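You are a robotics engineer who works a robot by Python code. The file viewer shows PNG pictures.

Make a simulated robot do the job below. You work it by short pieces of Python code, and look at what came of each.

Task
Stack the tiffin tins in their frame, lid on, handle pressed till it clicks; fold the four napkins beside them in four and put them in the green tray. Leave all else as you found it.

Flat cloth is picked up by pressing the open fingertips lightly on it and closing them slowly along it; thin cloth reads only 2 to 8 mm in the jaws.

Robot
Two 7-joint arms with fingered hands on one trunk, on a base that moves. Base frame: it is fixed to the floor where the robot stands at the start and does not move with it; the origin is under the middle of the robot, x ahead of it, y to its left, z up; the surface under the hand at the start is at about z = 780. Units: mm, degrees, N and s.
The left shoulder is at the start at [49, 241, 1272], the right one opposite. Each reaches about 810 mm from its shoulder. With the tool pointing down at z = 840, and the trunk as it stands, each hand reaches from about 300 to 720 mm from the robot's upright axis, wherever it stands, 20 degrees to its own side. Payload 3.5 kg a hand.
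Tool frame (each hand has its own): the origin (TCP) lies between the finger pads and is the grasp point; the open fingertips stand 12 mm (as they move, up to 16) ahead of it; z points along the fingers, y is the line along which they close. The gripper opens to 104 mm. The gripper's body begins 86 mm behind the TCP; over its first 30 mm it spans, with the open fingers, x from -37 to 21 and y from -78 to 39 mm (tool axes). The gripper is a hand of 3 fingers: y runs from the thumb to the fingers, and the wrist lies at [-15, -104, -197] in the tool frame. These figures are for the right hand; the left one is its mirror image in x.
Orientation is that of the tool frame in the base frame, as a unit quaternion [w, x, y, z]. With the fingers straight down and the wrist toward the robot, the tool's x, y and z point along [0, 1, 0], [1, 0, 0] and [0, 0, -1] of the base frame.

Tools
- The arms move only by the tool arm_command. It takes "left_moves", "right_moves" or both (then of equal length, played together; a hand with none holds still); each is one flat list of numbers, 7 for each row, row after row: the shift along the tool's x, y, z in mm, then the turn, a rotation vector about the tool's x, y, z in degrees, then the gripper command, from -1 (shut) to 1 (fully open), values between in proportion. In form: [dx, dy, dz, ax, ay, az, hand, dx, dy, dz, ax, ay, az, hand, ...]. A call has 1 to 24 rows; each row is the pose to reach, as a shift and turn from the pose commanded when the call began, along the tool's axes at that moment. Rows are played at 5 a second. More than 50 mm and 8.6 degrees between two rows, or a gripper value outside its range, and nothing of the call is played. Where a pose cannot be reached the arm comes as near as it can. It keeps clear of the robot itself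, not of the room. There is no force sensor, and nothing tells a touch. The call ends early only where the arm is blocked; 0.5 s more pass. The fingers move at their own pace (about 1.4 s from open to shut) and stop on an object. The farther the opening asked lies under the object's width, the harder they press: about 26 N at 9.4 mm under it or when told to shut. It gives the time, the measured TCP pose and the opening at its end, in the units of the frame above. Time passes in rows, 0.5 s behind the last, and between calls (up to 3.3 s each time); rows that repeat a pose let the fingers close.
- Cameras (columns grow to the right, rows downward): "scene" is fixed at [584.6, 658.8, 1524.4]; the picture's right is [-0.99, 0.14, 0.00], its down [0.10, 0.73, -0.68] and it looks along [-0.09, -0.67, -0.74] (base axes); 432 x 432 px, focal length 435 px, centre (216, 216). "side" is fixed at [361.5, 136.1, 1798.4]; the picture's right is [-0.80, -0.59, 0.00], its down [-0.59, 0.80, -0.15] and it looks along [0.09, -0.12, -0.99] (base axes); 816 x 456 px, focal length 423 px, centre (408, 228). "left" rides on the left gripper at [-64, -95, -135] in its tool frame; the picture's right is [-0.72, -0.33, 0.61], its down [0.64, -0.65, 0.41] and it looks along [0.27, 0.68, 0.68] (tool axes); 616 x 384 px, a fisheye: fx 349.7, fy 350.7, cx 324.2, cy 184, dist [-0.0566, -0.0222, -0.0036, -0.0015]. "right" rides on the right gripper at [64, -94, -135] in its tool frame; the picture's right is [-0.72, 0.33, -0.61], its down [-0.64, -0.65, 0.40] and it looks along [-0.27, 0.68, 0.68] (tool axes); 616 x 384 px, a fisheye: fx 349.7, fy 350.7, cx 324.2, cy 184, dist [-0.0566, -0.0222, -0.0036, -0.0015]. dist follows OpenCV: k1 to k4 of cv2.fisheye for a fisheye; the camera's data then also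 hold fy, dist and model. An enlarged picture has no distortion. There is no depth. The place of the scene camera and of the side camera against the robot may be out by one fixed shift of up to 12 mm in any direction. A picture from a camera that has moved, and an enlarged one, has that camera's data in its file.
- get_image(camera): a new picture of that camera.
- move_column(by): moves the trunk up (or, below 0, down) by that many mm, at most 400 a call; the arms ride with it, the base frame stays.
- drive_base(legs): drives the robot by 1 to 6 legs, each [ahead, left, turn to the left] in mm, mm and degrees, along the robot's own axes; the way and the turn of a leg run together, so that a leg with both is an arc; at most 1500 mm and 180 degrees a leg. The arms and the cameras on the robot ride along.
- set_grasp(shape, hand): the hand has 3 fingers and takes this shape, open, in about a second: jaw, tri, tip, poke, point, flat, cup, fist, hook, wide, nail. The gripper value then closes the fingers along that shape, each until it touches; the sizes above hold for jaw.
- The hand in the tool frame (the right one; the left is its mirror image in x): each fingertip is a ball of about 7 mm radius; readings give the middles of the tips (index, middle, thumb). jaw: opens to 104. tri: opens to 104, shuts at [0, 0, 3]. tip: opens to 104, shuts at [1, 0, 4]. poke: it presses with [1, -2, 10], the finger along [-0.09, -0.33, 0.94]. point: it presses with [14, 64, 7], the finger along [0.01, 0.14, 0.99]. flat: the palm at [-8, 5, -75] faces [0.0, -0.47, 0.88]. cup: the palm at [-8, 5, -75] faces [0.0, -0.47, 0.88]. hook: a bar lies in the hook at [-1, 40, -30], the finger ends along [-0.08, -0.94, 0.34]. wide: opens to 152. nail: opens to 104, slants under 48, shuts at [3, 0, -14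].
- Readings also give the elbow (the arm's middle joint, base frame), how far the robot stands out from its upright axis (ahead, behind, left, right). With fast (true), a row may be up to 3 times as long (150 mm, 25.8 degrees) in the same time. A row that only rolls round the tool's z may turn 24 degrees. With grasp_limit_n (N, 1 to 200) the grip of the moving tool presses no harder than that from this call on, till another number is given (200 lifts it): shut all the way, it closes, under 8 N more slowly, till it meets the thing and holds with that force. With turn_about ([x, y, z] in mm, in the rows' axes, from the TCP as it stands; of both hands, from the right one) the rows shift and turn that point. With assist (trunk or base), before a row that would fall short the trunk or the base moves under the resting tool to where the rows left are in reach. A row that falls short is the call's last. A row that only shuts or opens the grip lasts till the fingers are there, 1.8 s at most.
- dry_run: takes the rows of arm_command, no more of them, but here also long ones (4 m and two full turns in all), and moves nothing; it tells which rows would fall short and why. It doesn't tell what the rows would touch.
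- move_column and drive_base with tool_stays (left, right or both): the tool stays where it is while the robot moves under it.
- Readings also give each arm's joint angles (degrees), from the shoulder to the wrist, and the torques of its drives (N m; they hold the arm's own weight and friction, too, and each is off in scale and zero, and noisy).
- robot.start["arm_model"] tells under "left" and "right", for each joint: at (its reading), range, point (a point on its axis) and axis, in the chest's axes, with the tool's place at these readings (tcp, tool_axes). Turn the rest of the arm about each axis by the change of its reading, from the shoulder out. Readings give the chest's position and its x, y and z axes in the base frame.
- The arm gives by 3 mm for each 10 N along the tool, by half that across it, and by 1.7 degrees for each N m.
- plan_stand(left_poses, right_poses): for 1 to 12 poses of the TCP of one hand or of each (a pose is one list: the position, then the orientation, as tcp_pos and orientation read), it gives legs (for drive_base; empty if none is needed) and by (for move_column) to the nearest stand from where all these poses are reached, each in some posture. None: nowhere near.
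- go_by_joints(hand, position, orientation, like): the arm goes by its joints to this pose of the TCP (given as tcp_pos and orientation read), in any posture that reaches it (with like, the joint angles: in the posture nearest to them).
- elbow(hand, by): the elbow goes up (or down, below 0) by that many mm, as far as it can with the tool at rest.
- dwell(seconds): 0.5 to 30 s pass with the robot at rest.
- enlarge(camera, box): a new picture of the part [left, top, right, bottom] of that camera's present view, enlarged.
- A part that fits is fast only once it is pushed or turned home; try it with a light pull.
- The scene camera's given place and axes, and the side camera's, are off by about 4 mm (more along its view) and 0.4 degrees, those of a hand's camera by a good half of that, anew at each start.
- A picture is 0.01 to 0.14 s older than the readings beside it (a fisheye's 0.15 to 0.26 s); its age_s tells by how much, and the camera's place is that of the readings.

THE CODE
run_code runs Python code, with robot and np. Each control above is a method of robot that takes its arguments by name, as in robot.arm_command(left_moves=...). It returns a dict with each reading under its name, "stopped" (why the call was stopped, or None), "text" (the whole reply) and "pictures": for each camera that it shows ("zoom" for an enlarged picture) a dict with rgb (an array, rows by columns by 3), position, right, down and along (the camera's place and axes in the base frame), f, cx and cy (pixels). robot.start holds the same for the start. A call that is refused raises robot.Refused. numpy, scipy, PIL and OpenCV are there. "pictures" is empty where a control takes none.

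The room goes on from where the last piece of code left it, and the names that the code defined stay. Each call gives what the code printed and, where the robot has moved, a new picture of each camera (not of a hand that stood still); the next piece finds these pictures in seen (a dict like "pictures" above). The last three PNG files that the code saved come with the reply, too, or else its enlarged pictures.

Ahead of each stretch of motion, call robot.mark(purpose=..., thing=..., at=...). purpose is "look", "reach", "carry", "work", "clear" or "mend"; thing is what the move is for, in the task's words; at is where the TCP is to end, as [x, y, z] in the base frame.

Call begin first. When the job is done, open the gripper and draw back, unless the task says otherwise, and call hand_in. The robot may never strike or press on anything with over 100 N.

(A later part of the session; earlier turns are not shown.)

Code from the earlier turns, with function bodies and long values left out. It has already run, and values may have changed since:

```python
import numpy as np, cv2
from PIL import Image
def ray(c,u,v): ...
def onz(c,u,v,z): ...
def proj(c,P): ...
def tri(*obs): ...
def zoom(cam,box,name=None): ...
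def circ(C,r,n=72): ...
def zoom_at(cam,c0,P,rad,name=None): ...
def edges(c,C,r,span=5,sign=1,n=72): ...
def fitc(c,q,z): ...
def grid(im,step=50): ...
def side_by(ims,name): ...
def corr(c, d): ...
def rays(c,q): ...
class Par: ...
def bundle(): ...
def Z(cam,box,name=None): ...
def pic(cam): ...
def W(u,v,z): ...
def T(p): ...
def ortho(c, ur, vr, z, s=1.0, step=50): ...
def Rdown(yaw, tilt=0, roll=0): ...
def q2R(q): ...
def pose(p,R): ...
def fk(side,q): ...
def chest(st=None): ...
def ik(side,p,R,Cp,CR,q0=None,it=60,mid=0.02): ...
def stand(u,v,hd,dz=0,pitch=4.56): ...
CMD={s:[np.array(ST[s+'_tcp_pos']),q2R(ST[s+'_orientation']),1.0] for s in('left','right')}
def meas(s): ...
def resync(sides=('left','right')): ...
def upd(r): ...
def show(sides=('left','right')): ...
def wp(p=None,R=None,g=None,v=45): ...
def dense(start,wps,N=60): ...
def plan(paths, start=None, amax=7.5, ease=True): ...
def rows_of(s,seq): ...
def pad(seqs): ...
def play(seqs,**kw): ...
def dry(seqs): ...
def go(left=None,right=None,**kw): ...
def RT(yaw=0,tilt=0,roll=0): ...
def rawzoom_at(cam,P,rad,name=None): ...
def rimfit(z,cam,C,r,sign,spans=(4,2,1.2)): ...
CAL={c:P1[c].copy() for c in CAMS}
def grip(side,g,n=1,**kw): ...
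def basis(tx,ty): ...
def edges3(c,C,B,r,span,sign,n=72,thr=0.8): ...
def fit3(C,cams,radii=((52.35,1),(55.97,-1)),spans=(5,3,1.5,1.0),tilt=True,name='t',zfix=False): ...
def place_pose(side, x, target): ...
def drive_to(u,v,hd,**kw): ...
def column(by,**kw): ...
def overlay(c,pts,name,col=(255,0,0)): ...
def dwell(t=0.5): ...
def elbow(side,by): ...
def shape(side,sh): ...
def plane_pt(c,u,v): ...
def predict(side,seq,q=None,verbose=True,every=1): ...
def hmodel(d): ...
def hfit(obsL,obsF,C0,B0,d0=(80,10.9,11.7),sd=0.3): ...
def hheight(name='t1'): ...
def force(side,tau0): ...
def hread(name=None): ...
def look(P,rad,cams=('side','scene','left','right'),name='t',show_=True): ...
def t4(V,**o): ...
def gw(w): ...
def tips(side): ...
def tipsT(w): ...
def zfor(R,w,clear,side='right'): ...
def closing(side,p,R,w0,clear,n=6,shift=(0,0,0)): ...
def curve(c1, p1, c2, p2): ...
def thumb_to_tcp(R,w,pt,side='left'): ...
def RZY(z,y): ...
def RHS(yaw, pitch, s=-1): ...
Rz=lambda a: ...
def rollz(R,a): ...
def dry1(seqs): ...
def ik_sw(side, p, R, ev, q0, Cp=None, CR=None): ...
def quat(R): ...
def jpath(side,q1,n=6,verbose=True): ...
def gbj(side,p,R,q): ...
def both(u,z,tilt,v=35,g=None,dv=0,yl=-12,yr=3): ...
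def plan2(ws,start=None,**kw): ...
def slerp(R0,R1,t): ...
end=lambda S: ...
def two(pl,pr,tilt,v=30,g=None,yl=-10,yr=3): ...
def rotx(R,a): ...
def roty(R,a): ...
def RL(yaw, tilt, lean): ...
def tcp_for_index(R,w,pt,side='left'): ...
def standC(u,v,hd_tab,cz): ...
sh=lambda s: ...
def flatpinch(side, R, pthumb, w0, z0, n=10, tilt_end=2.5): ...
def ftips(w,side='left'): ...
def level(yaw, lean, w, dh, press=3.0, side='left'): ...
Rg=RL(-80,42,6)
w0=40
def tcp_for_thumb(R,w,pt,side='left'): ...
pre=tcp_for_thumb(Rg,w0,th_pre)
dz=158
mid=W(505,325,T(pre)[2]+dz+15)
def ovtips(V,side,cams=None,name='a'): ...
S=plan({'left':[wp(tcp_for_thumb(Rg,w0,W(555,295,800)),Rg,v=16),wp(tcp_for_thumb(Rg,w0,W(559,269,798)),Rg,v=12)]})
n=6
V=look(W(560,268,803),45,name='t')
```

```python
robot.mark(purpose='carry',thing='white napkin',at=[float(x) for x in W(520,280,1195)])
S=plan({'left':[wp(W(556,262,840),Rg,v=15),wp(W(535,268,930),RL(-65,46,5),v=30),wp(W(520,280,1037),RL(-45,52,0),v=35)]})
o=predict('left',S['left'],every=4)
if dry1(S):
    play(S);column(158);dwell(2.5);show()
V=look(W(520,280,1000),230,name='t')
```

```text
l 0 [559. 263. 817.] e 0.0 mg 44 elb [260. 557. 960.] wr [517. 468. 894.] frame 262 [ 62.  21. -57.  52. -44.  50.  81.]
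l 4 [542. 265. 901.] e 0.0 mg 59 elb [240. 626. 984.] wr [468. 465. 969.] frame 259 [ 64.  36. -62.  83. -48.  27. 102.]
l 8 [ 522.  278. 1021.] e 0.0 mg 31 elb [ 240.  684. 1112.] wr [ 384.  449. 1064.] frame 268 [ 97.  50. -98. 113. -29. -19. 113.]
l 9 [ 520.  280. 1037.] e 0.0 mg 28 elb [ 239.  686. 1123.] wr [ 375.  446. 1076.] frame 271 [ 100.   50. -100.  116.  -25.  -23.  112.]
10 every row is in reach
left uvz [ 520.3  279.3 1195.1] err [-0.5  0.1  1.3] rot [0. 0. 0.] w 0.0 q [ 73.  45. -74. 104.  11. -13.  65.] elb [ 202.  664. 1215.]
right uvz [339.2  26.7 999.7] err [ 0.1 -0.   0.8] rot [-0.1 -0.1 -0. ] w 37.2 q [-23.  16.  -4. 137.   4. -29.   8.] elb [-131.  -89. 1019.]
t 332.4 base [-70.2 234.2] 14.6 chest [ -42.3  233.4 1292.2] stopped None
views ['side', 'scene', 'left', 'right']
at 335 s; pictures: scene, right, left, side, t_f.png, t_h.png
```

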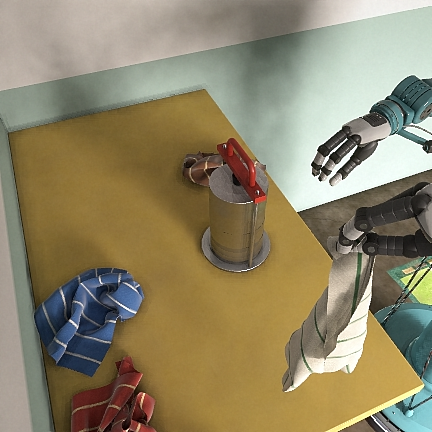

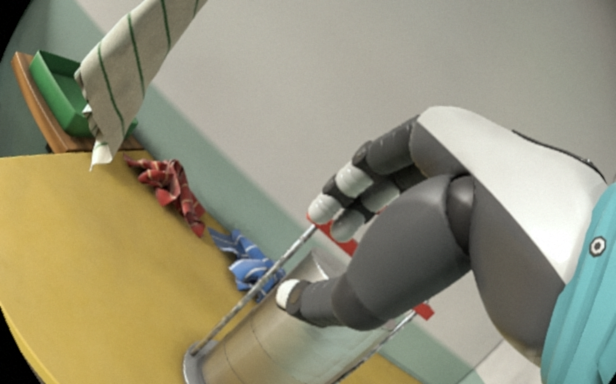

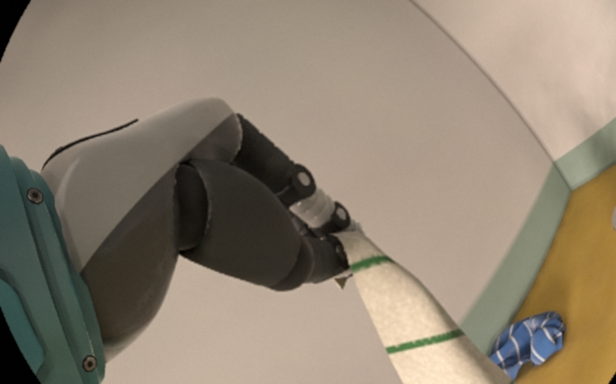

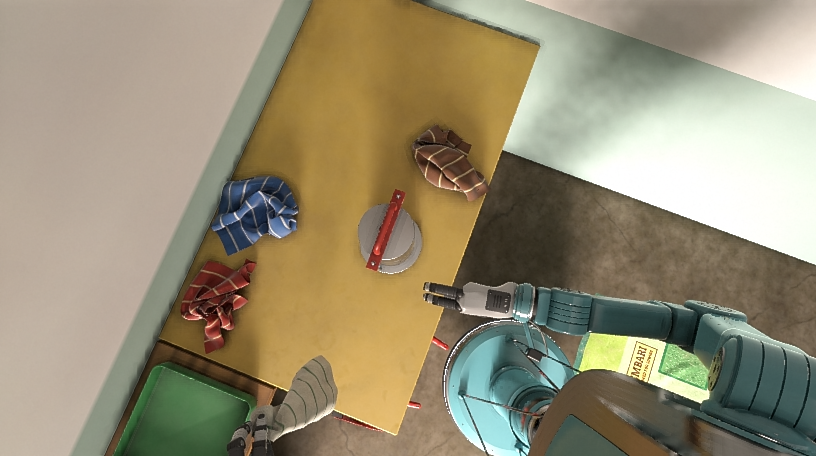

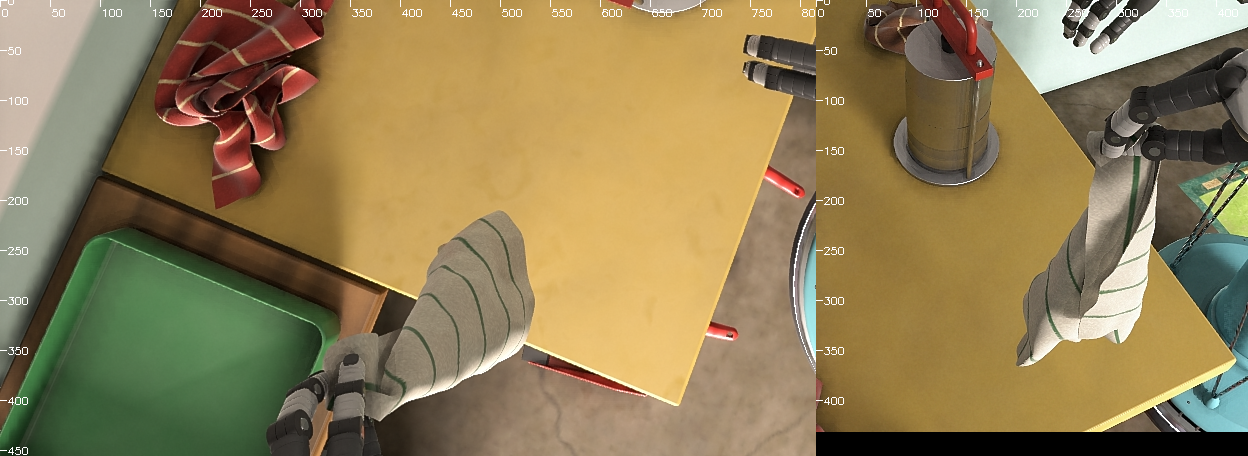

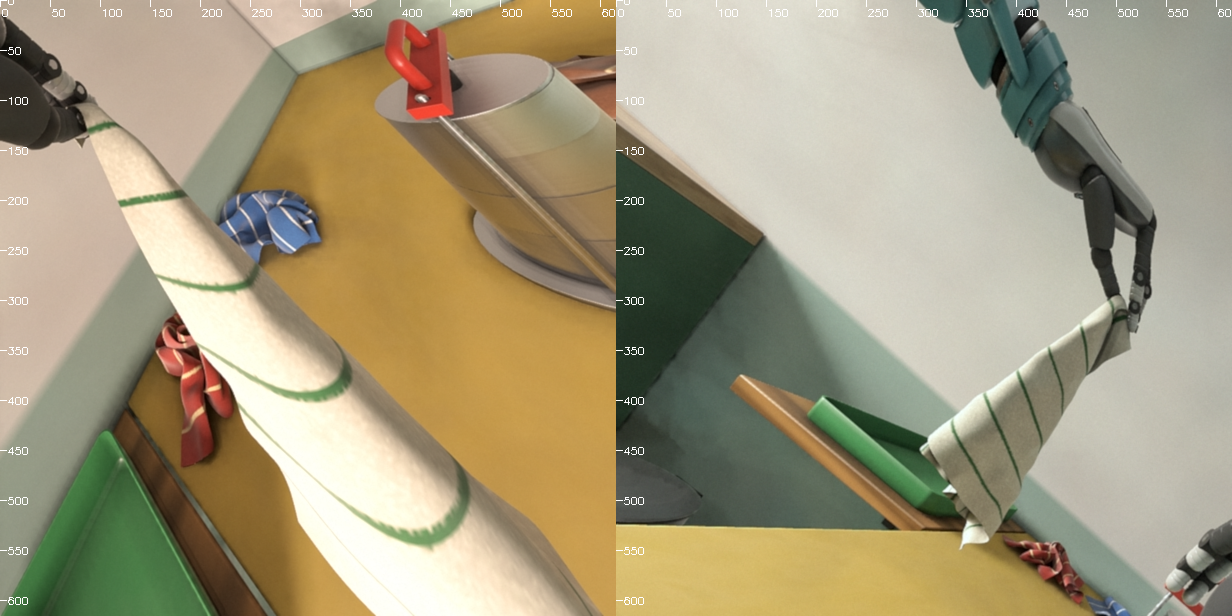

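```python
V=look(W(505,280,915),115,cams=('side','scene','right'),name='t')
V2=look(W(520,280,1160),70,cams=('side','scene','left','right'),name='u')
```

```text
views ['side', 'scene', 'right']
views ['side', 'scene', 'left']
at 335 s; pictures: t_h.png, u_f.png, u_h.png
```

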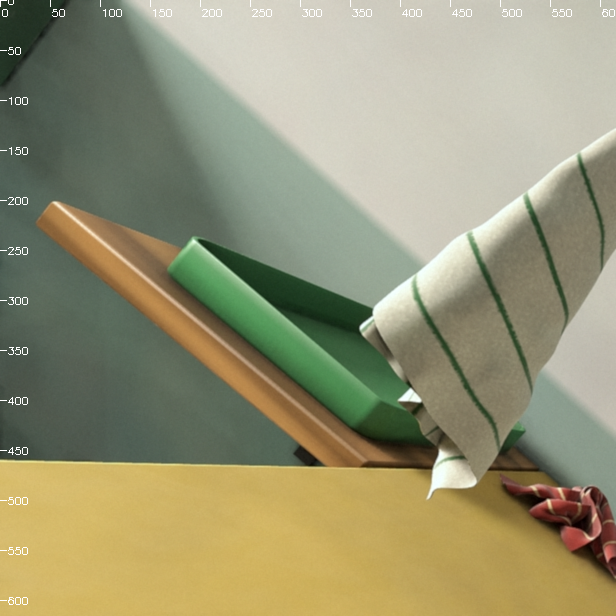

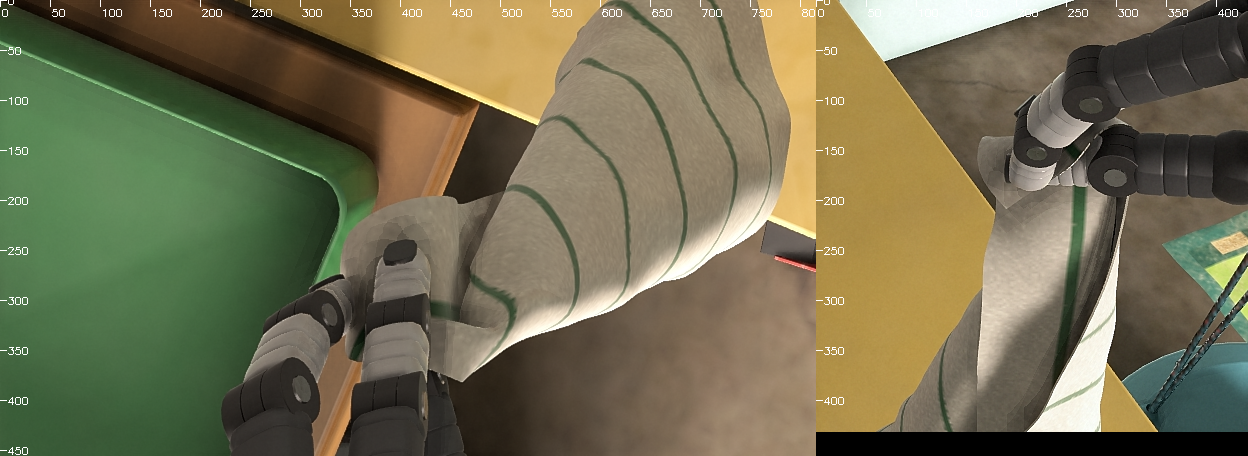

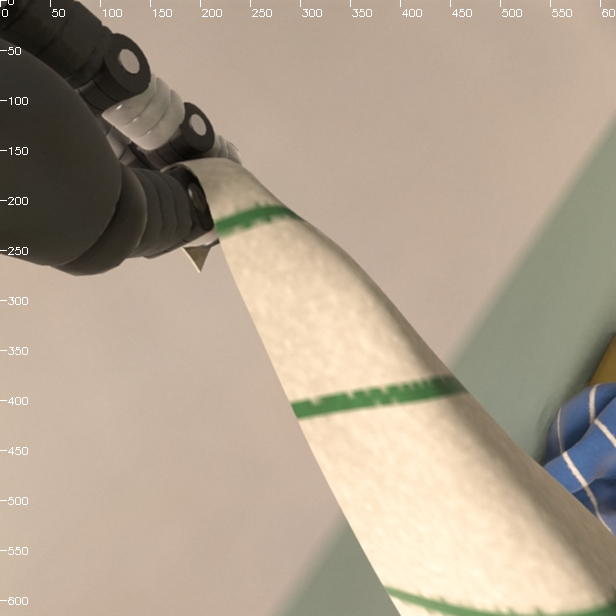

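View t_f.png

```text
The path t_f.png is not an absolute path, it should start with `/`. Maybe you meant /t_f.png?
```

```python
Z1=corr(zoom('scene',[275,300,375,400]),CAL['scene']);Z2=look(W(490,290,915),70,cams=('right',),show_=False)['right']
side_by([np.array(Image.fromarray(Z1['rgb']).resize((864,864),Image.BICUBIC)),Z2['rgb']],'a')
```

```text
at 335 s; pictures: a.png
```

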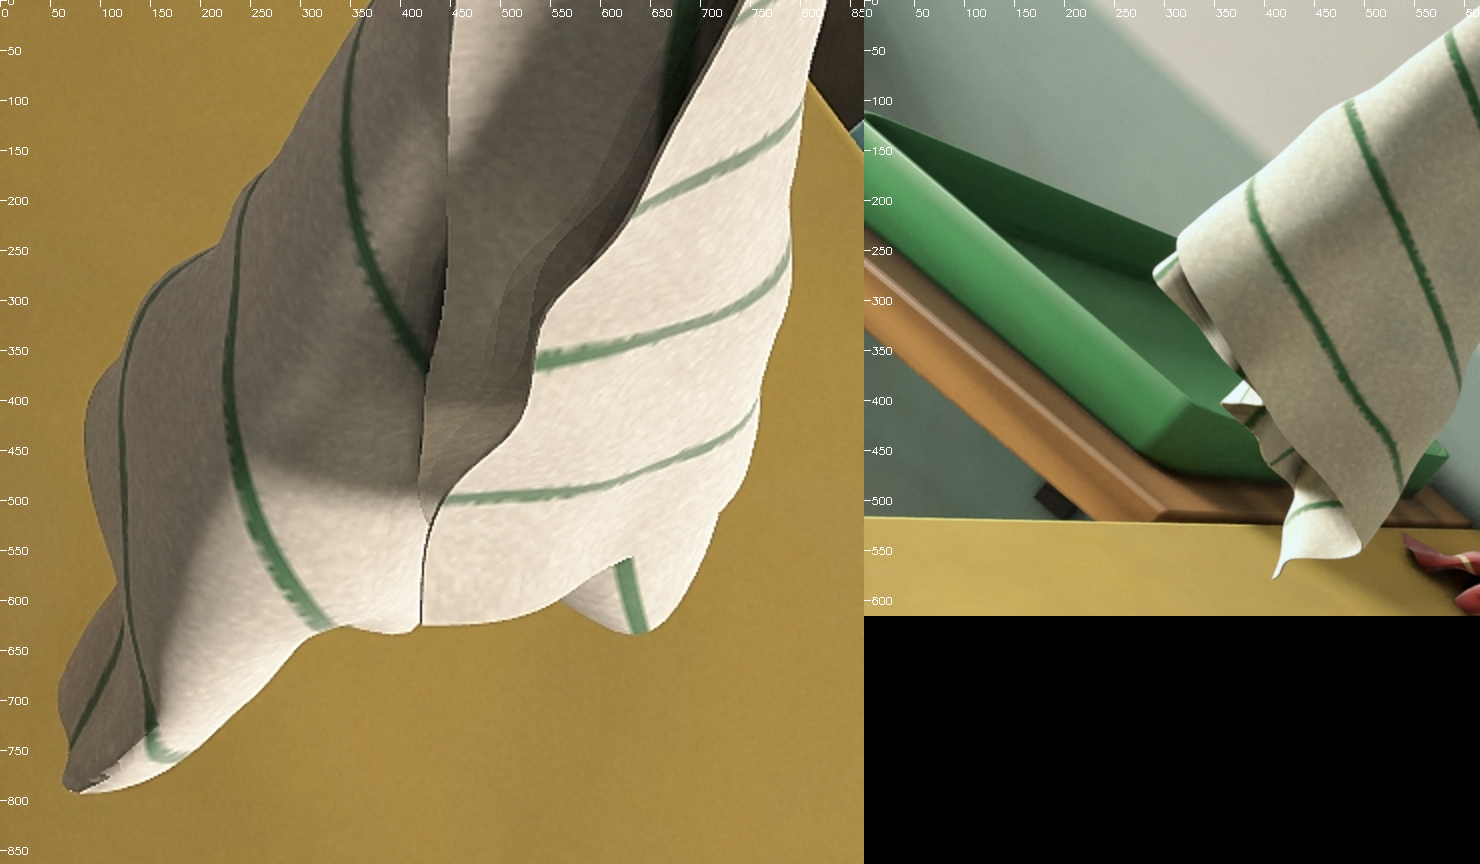

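```python
VV={'scene':Z1,'right':Z2}
for nm,a,b in(('outer corner',(421,625),(358,403)),('oc2',(421,625),(290,272)),('oc3',(421,625),(312,242)),('bottom',(68,785),(409,579)),('near low',(640,634),(290,272)),('near low2',(640,634),(358,403))):
    print(nm,t4(VV,scene=(a[0]/2,a[1]/2),right=b))
print(tips('left'))
```

```text
outer corner (array([496.1, 297. , 891.4]), array([0.7, 0.7]))
oc2 (array([494. , 319.1, 918. ]), array([18.6, 18.6]))
oc3 (array([498.5, 323.1, 930.5]), array([19.2, 19.2]))
bottom (array([547.2, 272.5, 819.1]), array([5.8, 5.8]))
near low (array([473.9, 323.3, 922.1]), array([2.3, 2.3]))
near low2 (array([474.5, 301.4, 897.7]), array([17., 17.]))
[[ 516.9  270.3 1193.7]
 [ 530.1  284.8 1191.7]
 [ 519.7  281.1 1185.6]]
at 335 s; pictures: none, as the robot has not moved
```

```python
def bis(R):
    b=T(R@np.array([-1,0,1.]))/2**.5;return np.degrees(np.arctan2(b[1],b[0])).round(),np.degrees(np.arcsin(b[2])).round()
print('now',bis(CMD['left'][1]))
for P,yaw,tilt,lean in(((420,300,1165),-125,45,0),((400,300,1165),-130,35,0),((430,310,1165),-110,30,0),((430,310,1165),-100,15,0),((430,310,1165),-115,25,10),((400,320,1165),-135,45,0)):
    R=RL(yaw,tilt,lean);S=plan({'left':[wp(W(*P),R)]});print(P,yaw,tilt,lean,'bis',bis(R));o=predict('left',S['left'],every=100);dry1(S)
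for yaw in(60,80,100):
    S=plan({'right':[wp(W(340,120,990),RHS(yaw*0.6,-30)),wp(W(440,250,905),RHS(yaw,-22))]});print(yaw);o=predict('right',S['right'],every=100);print(min(x[4] for x in o));dry1(S)
```

```text
now (np.float64(-97.0), np.float64(-25.0))
(420, 300, 1165) -125 45 0 bis (np.float64(-180.0), np.float64(-30.0))
l 0 [ 515.  280. 1192.] e 0.0 mg 42 elb [ 202.  670. 1230.] wr [ 384.  458. 1231.] frame 326 [ 77.  46. -79. 102.  13.  -6.  65.]
l 11 [ 420.  300. 1165.] e 0.0 mg 5 elb [ 280.  503. 1267.] wr [ 555.  466. 1231.] frame 330 [  91.   11. -103.   25.   -0.  110.   78.]
12 every row is in reach
(400, 300, 1165) -130 35 0 bis (np.float64(170.0), np.float64(-35.0))
l 0 [ 515.  280. 1192.] e 0.0 mg 42 elb [ 202.  670. 1232.] wr [ 384.  457. 1233.] frame 326 [ 78.  46. -79. 102.  13.  -7.  65.]
l 12 [ 400.  300. 1165.] e 0.0 mg 13 elb [ 276.  531. 1304.] wr [ 539.  443. 1267.] frame 334 [  98.   16. -110.   42.   -4.  102.   76.]
13 every row is in reach
(430, 310, 1165) -110 30 0 bis (np.float64(-173.0), np.float64(-38.0))
l 0 [ 515.  281. 1192.] e 0.0 mg 42 elb [ 203.  671. 1236.] wr [ 384.  457. 1235.] frame 327 [ 79.  46. -81. 102.  14.  -7.  65.]
l 9 [ 430.  310. 1165.] e 0.0 mg 31 elb [ 255.  590. 1334.] wr [ 509.  483. 1284.] frame 338 [ 105.   28. -116.   61.   -2.   77.   82.]
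10 every row is in reach
(430, 310, 1165) -100 15 0 bis (np.float64(-175.0), np.float64(-43.0))
l 0 [ 515.  281. 1192.] e 0.0 mg 41 elb [ 204.  671. 1241.] wr [ 382.  455. 1239.] frame 327 [ 80.  46. -82. 103.  15.  -8.  65.]
l 9 [ 430.  310. 1165.] e 0.0 mg 38 elb [ 248.  610. 1259.] wr [ 471.  457. 1329.] frame 338 [ 85.  32. -67.  76. 122. -77. -58.]
10 every row is in reach
(430, 310, 1165) -115 25 10 bis (np.float64(-174.0), np.float64(-48.0))
l 0 [ 515.  281. 1192.] e 0.0 mg 41 elb [ 203.  670. 1234.] wr [ 382.  456. 1235.] frame 327 [ 78.  46. -80. 103.  13.  -7.  65.]
l 10 [ 430.  310. 1165.] e 0.0 mg 30 elb [ 244.  608. 1350.] wr [ 488.  479. 1299.] frame 338 [ 109.   32. -117.   70.   -5.   69.   76.]
11 every row is in reach
(400, 320, 1165) -135 45 0 bis (np.float64(170.0), np.float64(-30.0))
l 0 [ 515.  281. 1192.] e 0.0 mg 42 elb [ 201.  670. 1230.] wr [ 384.  459. 1231.] frame 327 [ 77.  46. -79. 102.  13.  -6.  65.]
l 12 [ 400.  320. 1165.] e 7.9 mg 0 elb [ 279.  513. 1274.] wr [ 552.  464. 1233.] frame 351 [  92.   13. -107.   30.   -0.  115.   74.]
13 left hand would fall short: row 13 (row 13: joint 6 at its end (1 is at the shoulder); short by 4.0 mm and 4.0 degrees; the last pose is in reach with the trunk moved by -50.0 mm; with assist the robot looks for a place 
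60
r 0 [339.  27. 999.] e 0.0 mg 7 elb [-136.  -70. 1016.] wr [ 134.  -21. 1074.] frame 102 [-24.  12.  -3. 137.   4. -29.  10.]
r 15 [440. 250. 905.] e 0.0 mg 22 elb [  8.  11. 990.] wr [255. 139. 965.] frame 220 [  5.  -1. -28.  89. -19. -19.  96.]
101.81643777050371
16 every row is in reach
80
r 0 [339.  27. 999.] e 0.0 mg 7 elb [-134.  -74. 1017.] wr [ 135.  -22. 1075.] frame 102 [-23.  13.  -3. 137.   4. -29.  10.]
r 15 [440. 250. 905.] e 0.0 mg 39 elb [  75.  -72. 1012.] wr [304.  82. 965.] frame 162 [ 19.  16. -41.  83.  41. -14.  56.]
101.83111208918936
16 every row is in reach
100
r 0 [339.  27. 999.] e 0.0 mg 7 elb [-132.  -81. 1017.] wr [ 136.  -25. 1077.] frame 102 [-23.  15.  -3. 137.   6. -30.  10.]
r 15 [440. 250. 905.] e 0.0 mg 23 elb [  99.   -3. 1014.] wr [370.  46. 965.] frame 89 [ 23.   0. -12.  68.  75. -51.  -5.]
89.21217416561544
16 every row is in reach
at 335 s; pictures: scene, side
```

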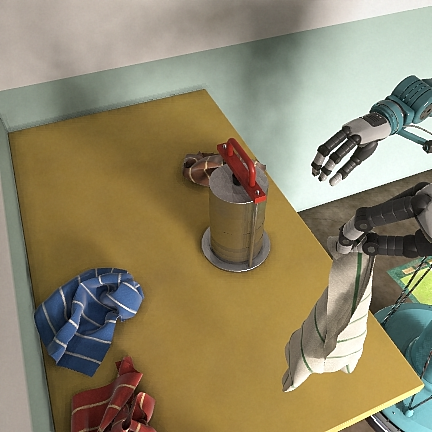

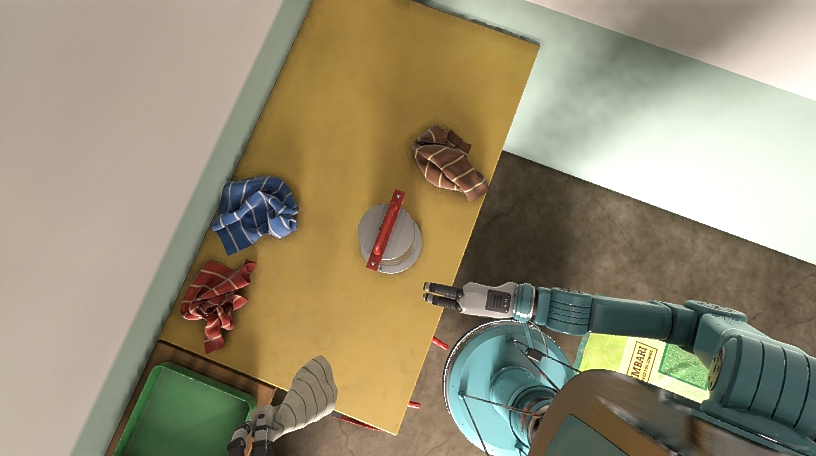

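```python
Rh=RL(-118,32,0)
S=plan({'left':[wp(W(480,292,1182),RL(-78,44,0)),wp(W(435,305,1168),Rh)],'right':[wp(W(345,75,990),RHS(30,-35),gw(40)),wp(W(385,150,945),RHS(65,-24),gw(40))]},amax=6)
o=predict('left',S['left'],every=100);o=predict('right',S['right'],every=5)
robot.mark(purpose='reach',thing='white napkin: second corner',at=[float(x) for x in S['right'][-1][0]])
if dry1(S) and min(x[4] for x in o)>85:
    play(S);dwell(3);show()
V=look(W(440,295,915),115,cams=('side','scene','right'),name='t')
```

```text
l 0 [ 521.  279. 1194.] e 0.0 mg 40 elb [ 202.  665. 1216.] wr [ 377.  447. 1232.] frame 327 [ 73.  45. -74. 104.  11. -13.  65.]
l 21 [ 435.  305. 1168.] e 0.0 mg 23 elb [ 272.  545. 1317.] wr [ 539.  468. 1280.] frame 334 [ 101.   19. -115.   44.   -1.   92.   79.]
r 0 [339.  27. 999.] e 0.0 mg 7 elb [-136.  -70. 1016.] wr [ 134.  -20. 1074.] frame 102 [-24.  13.  -3. 137.   3. -29.   9.]
r 5 [339.  31. 998.] e 0.0 mg 7 elb [-146.   46. 1018.] wr [ 129.   31. 1073.] frame 104 [-26. -10.  -5. 137. -18. -30.  31.]
r 10 [341.  48. 996.] e 0.0 mg 8 elb [-128.   45. 1011.] wr [ 140.   68. 1090.] frame 111 [-22.  -8. -14. 136. -39. -49.  74.]
r 15 [352.  92. 982.] e 0.0 mg 12 elb [-116.   29. 1005.] wr [ 150.   75. 1078.] frame 134 [-19.  -5. -16. 132. -29. -49.  90.]
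r 20 [382. 145. 948.] e 0.0 mg 28 elb [ -44. -100. 1003.] wr [ 204.   29. 1017.] frame 159 [ -5.  20. -23. 116.   2. -29.  88.]
r 21 [385. 150. 945.] e 0.0 mg 31 elb [ -33. -111. 1006.] wr [ 212.   25. 1011.] frame 161 [ -3.  23. -25. 113.   5. -26.  87.]
22 every row is in reach
left uvz [ 434.2  305.1 1169.4] err [-0.8  0.1  1.4] rot [0.3 0.2 0.1] w 0.0 q [ 103.   18. -120.   44.    4.   92.   77.] elb [ 272.  544. 1324.]
right uvz [385.2 149.6 945.9] err [ 0.2 -0.4  0.9] rot [-0.1  0.1 -0.2] w 38.6 q [  3.  31. -35. 114. -10. -27. 111.] elb [  -7. -148. 1023.]
t 344.8 base [-70.2 234.2] 14.6 chest [ -42.2  233.3 1291.6] stopped None
views ['side', 'scene', 'right']
at 349 s; pictures: scene, right, left, side, t_f.png, t_h.png
```

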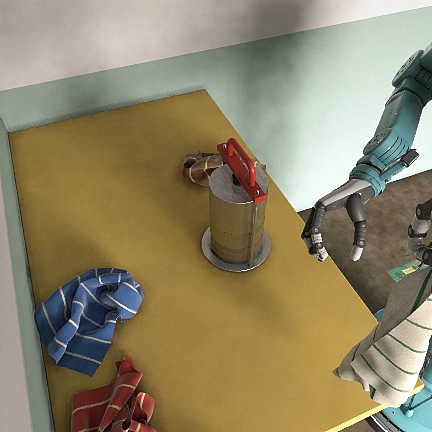

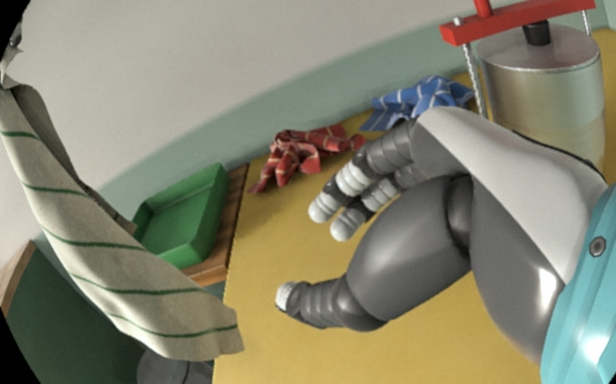

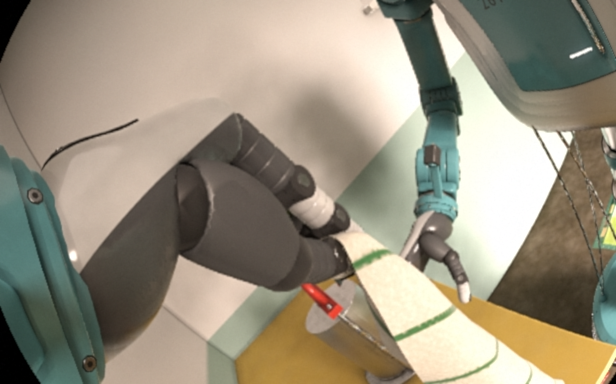

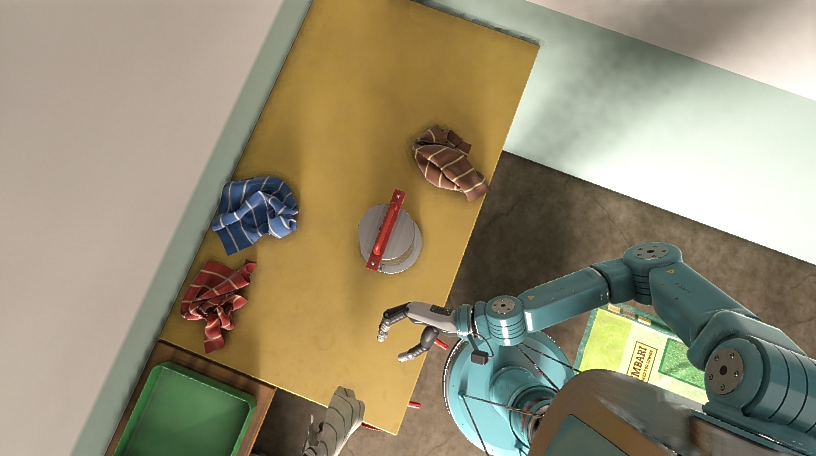

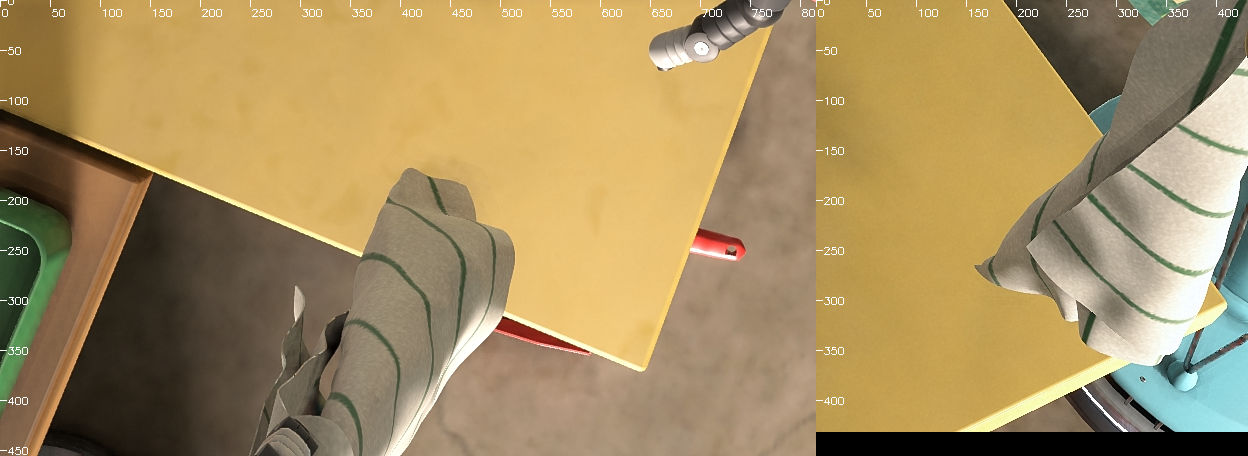

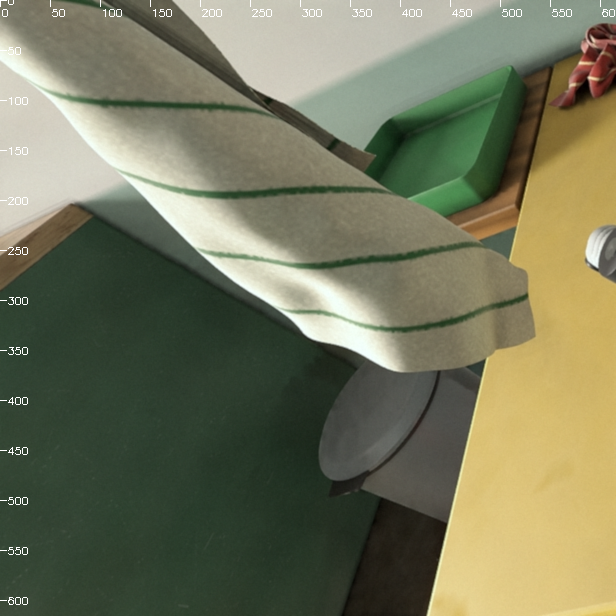

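```python
pB,e=t4(V,side=(295,286),scene=(210,248),right=(375,156));print(pB,e)
V=look(W(*pB)+[0,0,20],60,cams=('side','scene','right'),name='t')
```

```text
[481.8 320.6 955.7] [0.4 0.3 0.6]
views ['side', 'scene', 'right']
at 350 s; pictures: t_f.png, t_h.png
```

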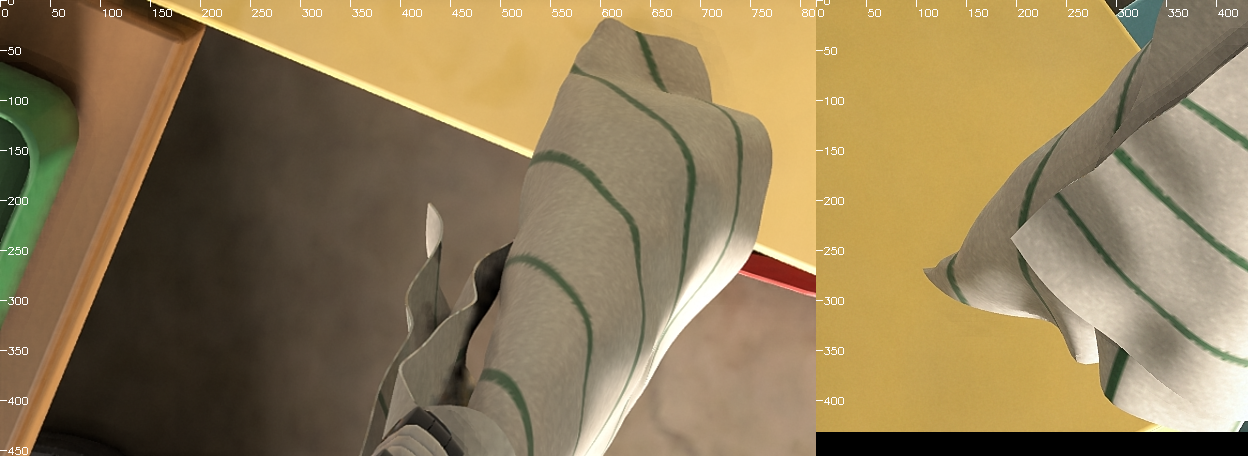

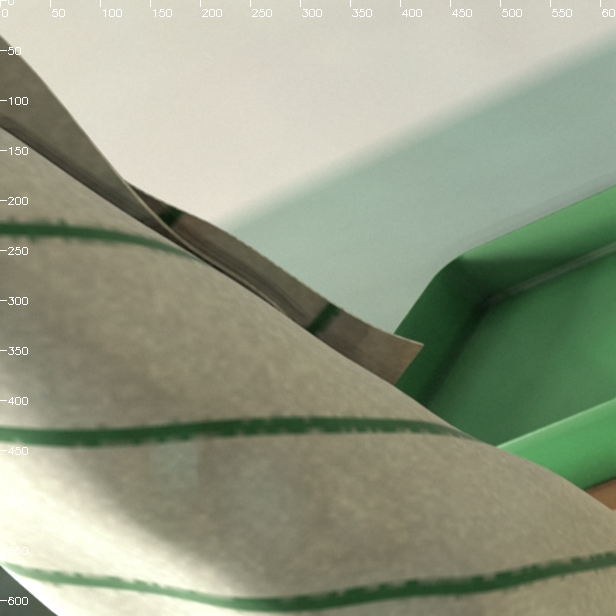

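```python
print('corner',t4(V,side=(429,203),scene=(195,238),right=(423,345)))
print('s6',t4(V,side=(440,245),scene=(241,194),right=(333,304)))
print('s5',t4(V,scene=(298,150),right=(180,210)))
print('bottom edge');curve(V['right'],[(410,366),(398,385)],V['scene'],[(195,238),(215,265),(245,298),(278,327),(330,368)])
print('s6 in');curve(V['right'],[(320,319),(310,331)],V['scene'],[(241,194),(280,240),(330,295),(380,335)])
print('inner edge');curve(V['side'],[(512,242),(480,262),(468,300),(440,335),(405,362)],V['scene'],[(200,250),(225,215),(260,170),(300,130),(345,75),(400,25)])
curve(V['side'],[(468,300),(440,335),(405,362)],V['right'],[(0,35),(60,100),(130,183),(170,228),(215,268)])
print('tube');curve(V['side'],[(533,160),(507,262),(482,375)],V['right'],[(0,228),(100,232),(170,248),(210,265)])
curve(V['side'],[(533,160),(507,262)],V['right'],[(200,427),(350,424),(430,430),(485,442)])
```

```text
corner (array([481.4, 320.1, 955.9]), array([0.2, 0.2, 0.2]))
s6 (array([472.2, 321. , 979.8]), array([0.5, 0.6, 0.1]))
s5 (array([ 468.9,  326.8, 1016.3]), array([0.3, 0.3]))
bottom edge
(410, 366) [479.3 326.3 952.6] 0.0
(398, 385) [477.1 331.5 950. ] 0.0
s6 in
(320, 319) [471.1 326.1 978.1] 0.1
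(310, 331) [469.8 329.6 976.8] 0.0
inner edge
(512, 242) [453.  313.3 979.4] 0.0
(480, 262) [458.3 316.8 992.9] 0.0
(468, 300) [ 455.6  318.2 1017.9] 0.1
(440, 335) [ 457.4  320.8 1039.9] 0.0
(405, 362) [ 462.1  324.5 1054.4] 0.1
(468, 300) [ 455.7  318.8 1016.2] 0.0
(440, 335) [ 456.   311.7 1062.5] 0.7
(405, 362) [ 462.5  320.  1062.8] 1.7
tube
(533, 160) [ 445.3  290.2 1009.1] 12.0
(507, 262) [ 449.3  310.  1007.6] 1.4
(482, 375) [ 443.9  329.5 1030.7] 0.0
(533, 160) [458.6 305.5 934.9] 1.0
(507, 262) [453.6 326.5 957.7] 0.1
at 350 s; pictures: none, as the robot has not moved
```

```python
Rr=RHS(98,-16);w0=88
def ftips(w,side='left'): return np.array([[-6,w/2+7,4.2],[11,w/2+7,3.8],[0,-w/2-8,3.0]])*([1,1,1] if side=='left' else [-1,1,1])
t_pre=W(475,285,976);t_in=W(457,343,970)
pre=tcp_for_thumb(Rr,w0,t_pre,'right')
S=plan({'right':[wp(tcp_for_thumb(RHS(85,-20),70,W(440,215,972),'right'),RHS(85,-20),gw(70)),wp(pre,Rr,gw(w0),v=28)]})
fin=[(tcp_for_thumb(Rr,w,t_in,'right'),Rr,gw(w)) for w in(w0,0)]
o=predict('right',S['right']+fin,every=2)
robot.mark(purpose='reach',thing='white napkin: second corner',at=[float(x) for x in fin[-1][0]])
if dry1({'right':S['right']+fin}) and min(x[4] for x in o)>85:
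    play(S);show(['right']);print(tips('right'))
V=look(W(468,315,970),60,cams=('side','scene','right'),name='t')
```

```text
r 0 [409. 158. 953.] e 0.0 mg 35 elb [  32. -161. 1035.] wr [ 245.   20. 1017.] frame 148 [ 12.  34. -40. 109.  -2. -24. 110.]
r 2 [478. 204. 972.] e 0.0 mg 58 elb [ 158. -159. 1101.] wr [ 355.   26. 1027.] frame 92 [ 46.  35. -70.  86.  19.  -5. 112.]
r 4 [511. 251. 976.] e 0.0 mg 47 elb [ 220. -107. 1140.] wr [ 416.   54. 1022.] frame 70 [ 62.  24. -89.  65.  21.  12. 123.]
r 6 [527. 289. 977.] e 0.0 mg 36 elb [ 241.  -47. 1149.] wr [ 450.   83. 1017.] frame 72 [ 67.  13. -97.  47.  20.  25. 131.]
r 8 [465. 341. 971.] e 0.0 mg 38 elb [ 217.  -60. 1115.] wr [ 389.  135. 1011.] frame 139 [ 58.  15. -86.  66.  17.   8. 121.]
9 every row is in reach
views ['side', 'scene', 'right']
at 350 s; pictures: scene, side, t_f.png, t_h.png
```

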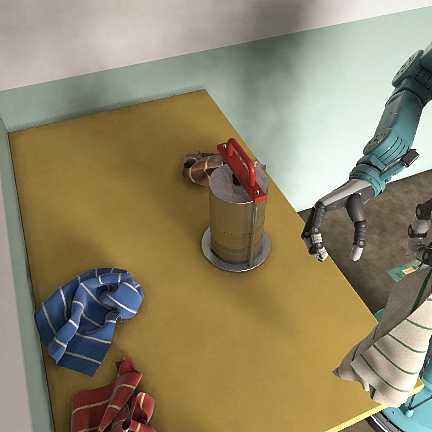

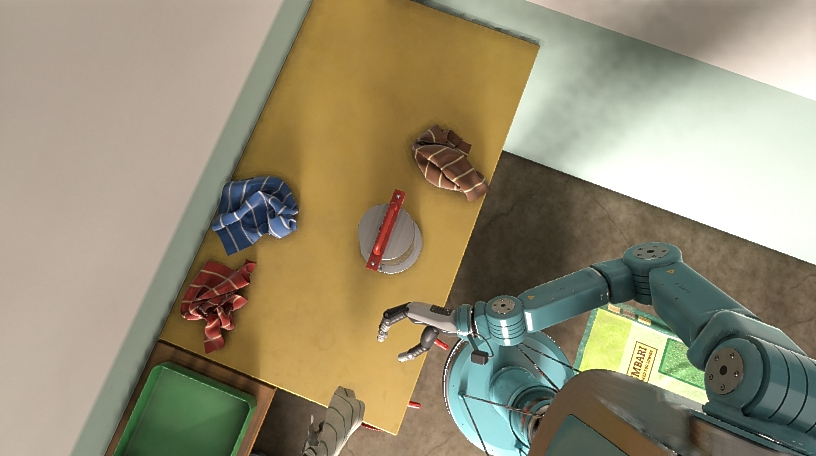

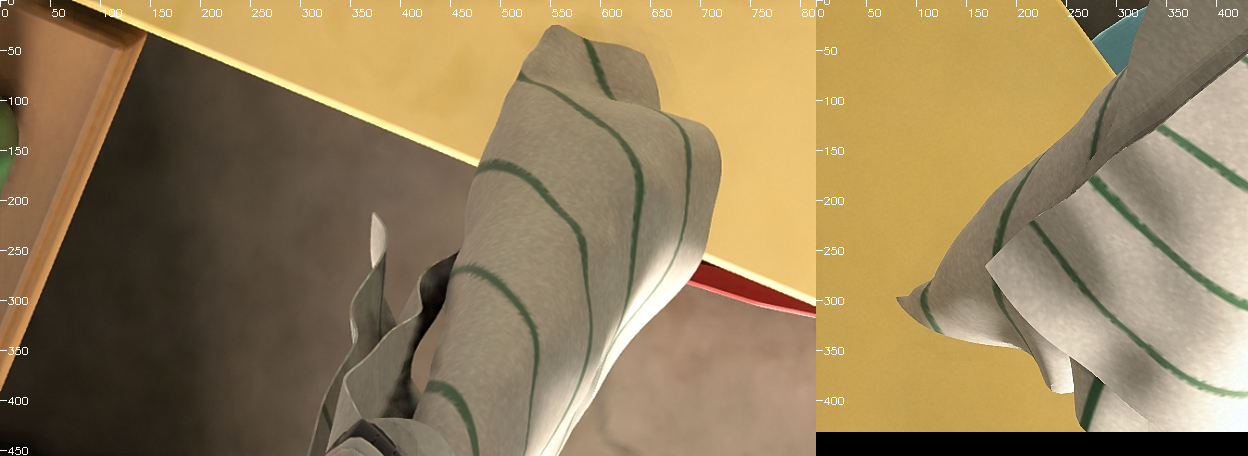

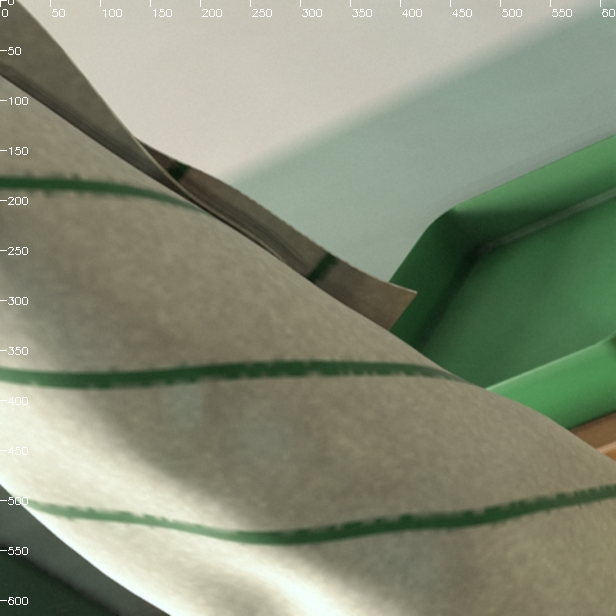

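```python
Rr=RHS(93,-16);w0=84
ws=[wp(tcp_for_thumb(RHS(70,-22),60,W(410,228,968),'right'),RHS(70,-22),gw(60)),wp(tcp_for_thumb(RHS(82,-18),w0,W(460,270,976),'right'),RHS(82,-18),gw(w0),v=30),wp(tcp_for_thumb(Rr,w0,W(470,299,975),'right'),Rr,gw(w0),v=20)]
S=plan({'right':ws})
fin=[(tcp_for_thumb(Rr,w,t_in,'right'),Rr,gw(w)) for w in(w0,0)]
o=predict('right',S['right']+fin,every=2)
if dry1({'right':S['right']+fin}) and min(x[4] for x in o)>92:
    play(S);show(['right']);print(tips('right'))
V=look(W(468,315,970),60,cams=('side','scene','right'),name='t')
```

```text
r 0 [401. 168. 954.] e 0.0 mg 32 elb [  13. -137. 1019.] wr [ 228.   41. 1019.] frame 167 [  7.  29. -37. 112.  -8. -29. 110.]
r 2 [456. 221. 971.] e 0.0 mg 45 elb [  88. -112. 1029.] wr [ 296.   75. 1029.] frame 161 [ 23.  24. -46.  99.   1. -25. 107.]
r 4 [503. 252. 977.] e 0.0 mg 46 elb [ 162. -104. 1071.] wr [ 366.   82. 1025.] frame 121 [ 42.  23. -61.  81.  15. -11. 107.]
r 6 [519. 289. 976.] e 0.0 mg 41 elb [ 220.  -74. 1123.] wr [ 416.   95. 1018.] frame 100 [ 59.  18. -84.  62.  22.   8. 119.]
r 8 [507. 343. 971.] e 0.0 mg 33 elb [ 225.  -33. 1119.] wr [ 413.  144. 1011.] frame 137 [ 59.  10. -85.  56.  21.   9. 119.]
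r 9 [465. 341. 971.] e 0.0 mg 39 elb [ 198.  -63. 1092.] wr [ 371.  142. 1011.] frame 153 [ 51.  16. -77.  71.  17.   1. 114.]
10 every row is in reach
right uvz [520.8 297.8 977.1] err [ 0.7 -1.   1.3] rot [ 0.2  0.1 -0.2] w 85.5 q [ 63.  16. -92.  57.  30.  14. 117.] elb [ 232.  -62. 1138.]
t 351.6 base [-70.2 234.2] 14.6 chest [ -42.3  233.3 1292.1] stopped None
[[569.6 305.6 981.5]
 [569.9 301.3 965.2]
 [470.5 298.3 976.4]]
views ['side', 'scene', 'right']
at 352 s; pictures: scene, right, side, t_f.png, t_h.png
```

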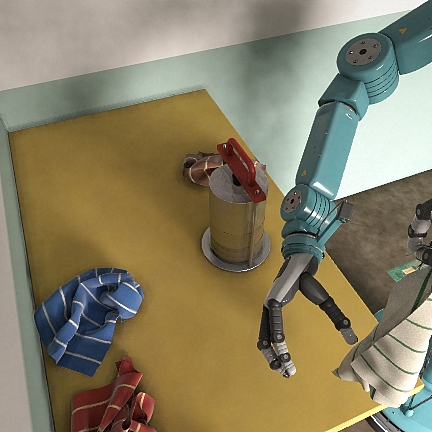

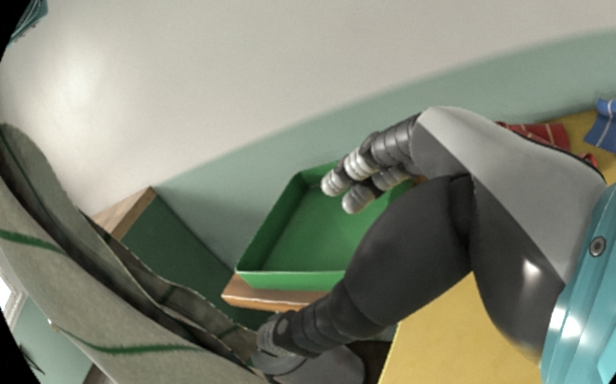

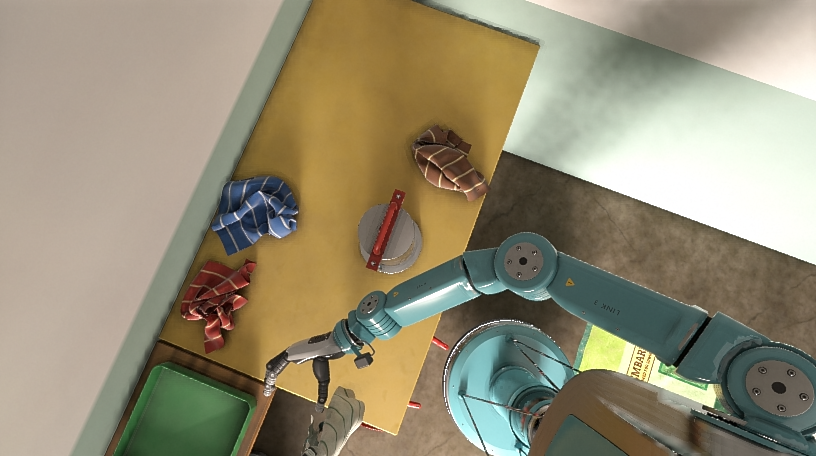

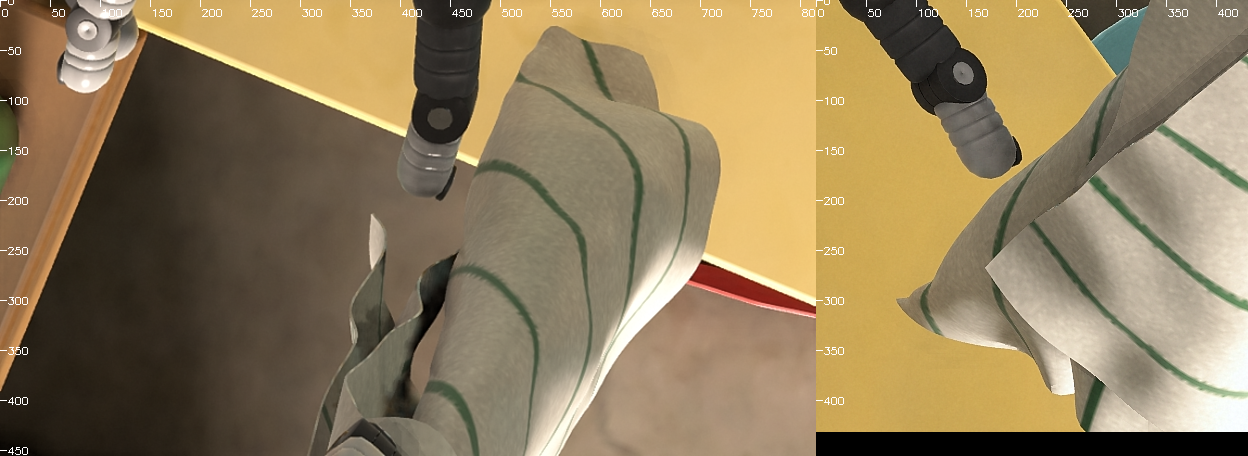

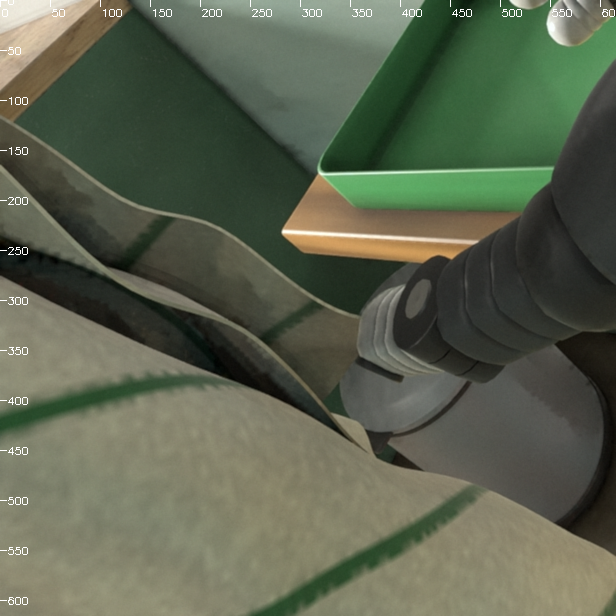

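```python
S=plan({'right':[wp(tcp_for_thumb(Rr,w0,W(464.5,320,974),'right'),Rr,v=12),wp(tcp_for_thumb(Rr,w0,W(459,341,971),'right'),Rr,v=12)]})
n=7
S['right']+=[(tcp_for_thumb(Rr,w0*(1-i/n),W(459+9*min(1,2*i/n),342,971),'right'),Rr,gw(w0*(1-i/n))) for i in range(1,n+1)]
S['right']+=[S['right'][-1]]
play(S,grasp_limit_n=12);show(['right']);print(tips('right'))
V=look(W(470,335,970),60,cams=('side','scene','right'),name='t')
```

```text
right uvz [477.  338.5 973.3] err [ 0.9 -1.1  1.5] rot [ 0.1  0.1 -0.3] w 10.7 q [ 54.  15. -79.  68.  27.   2. 106.] elb [ 207.  -59. 1101.]
t 354.8 base [-70.2 234.2] 14.6 chest [ -42.3  233.4 1292.1] stopped None
[[486.2 344.6 977.8]
 [487.4 339.6 962.2]
 [460.  340.2 972.3]]
views ['side', 'scene', 'right']
at 359 s; pictures: scene, right, side, t_f.png, t_h.png
```

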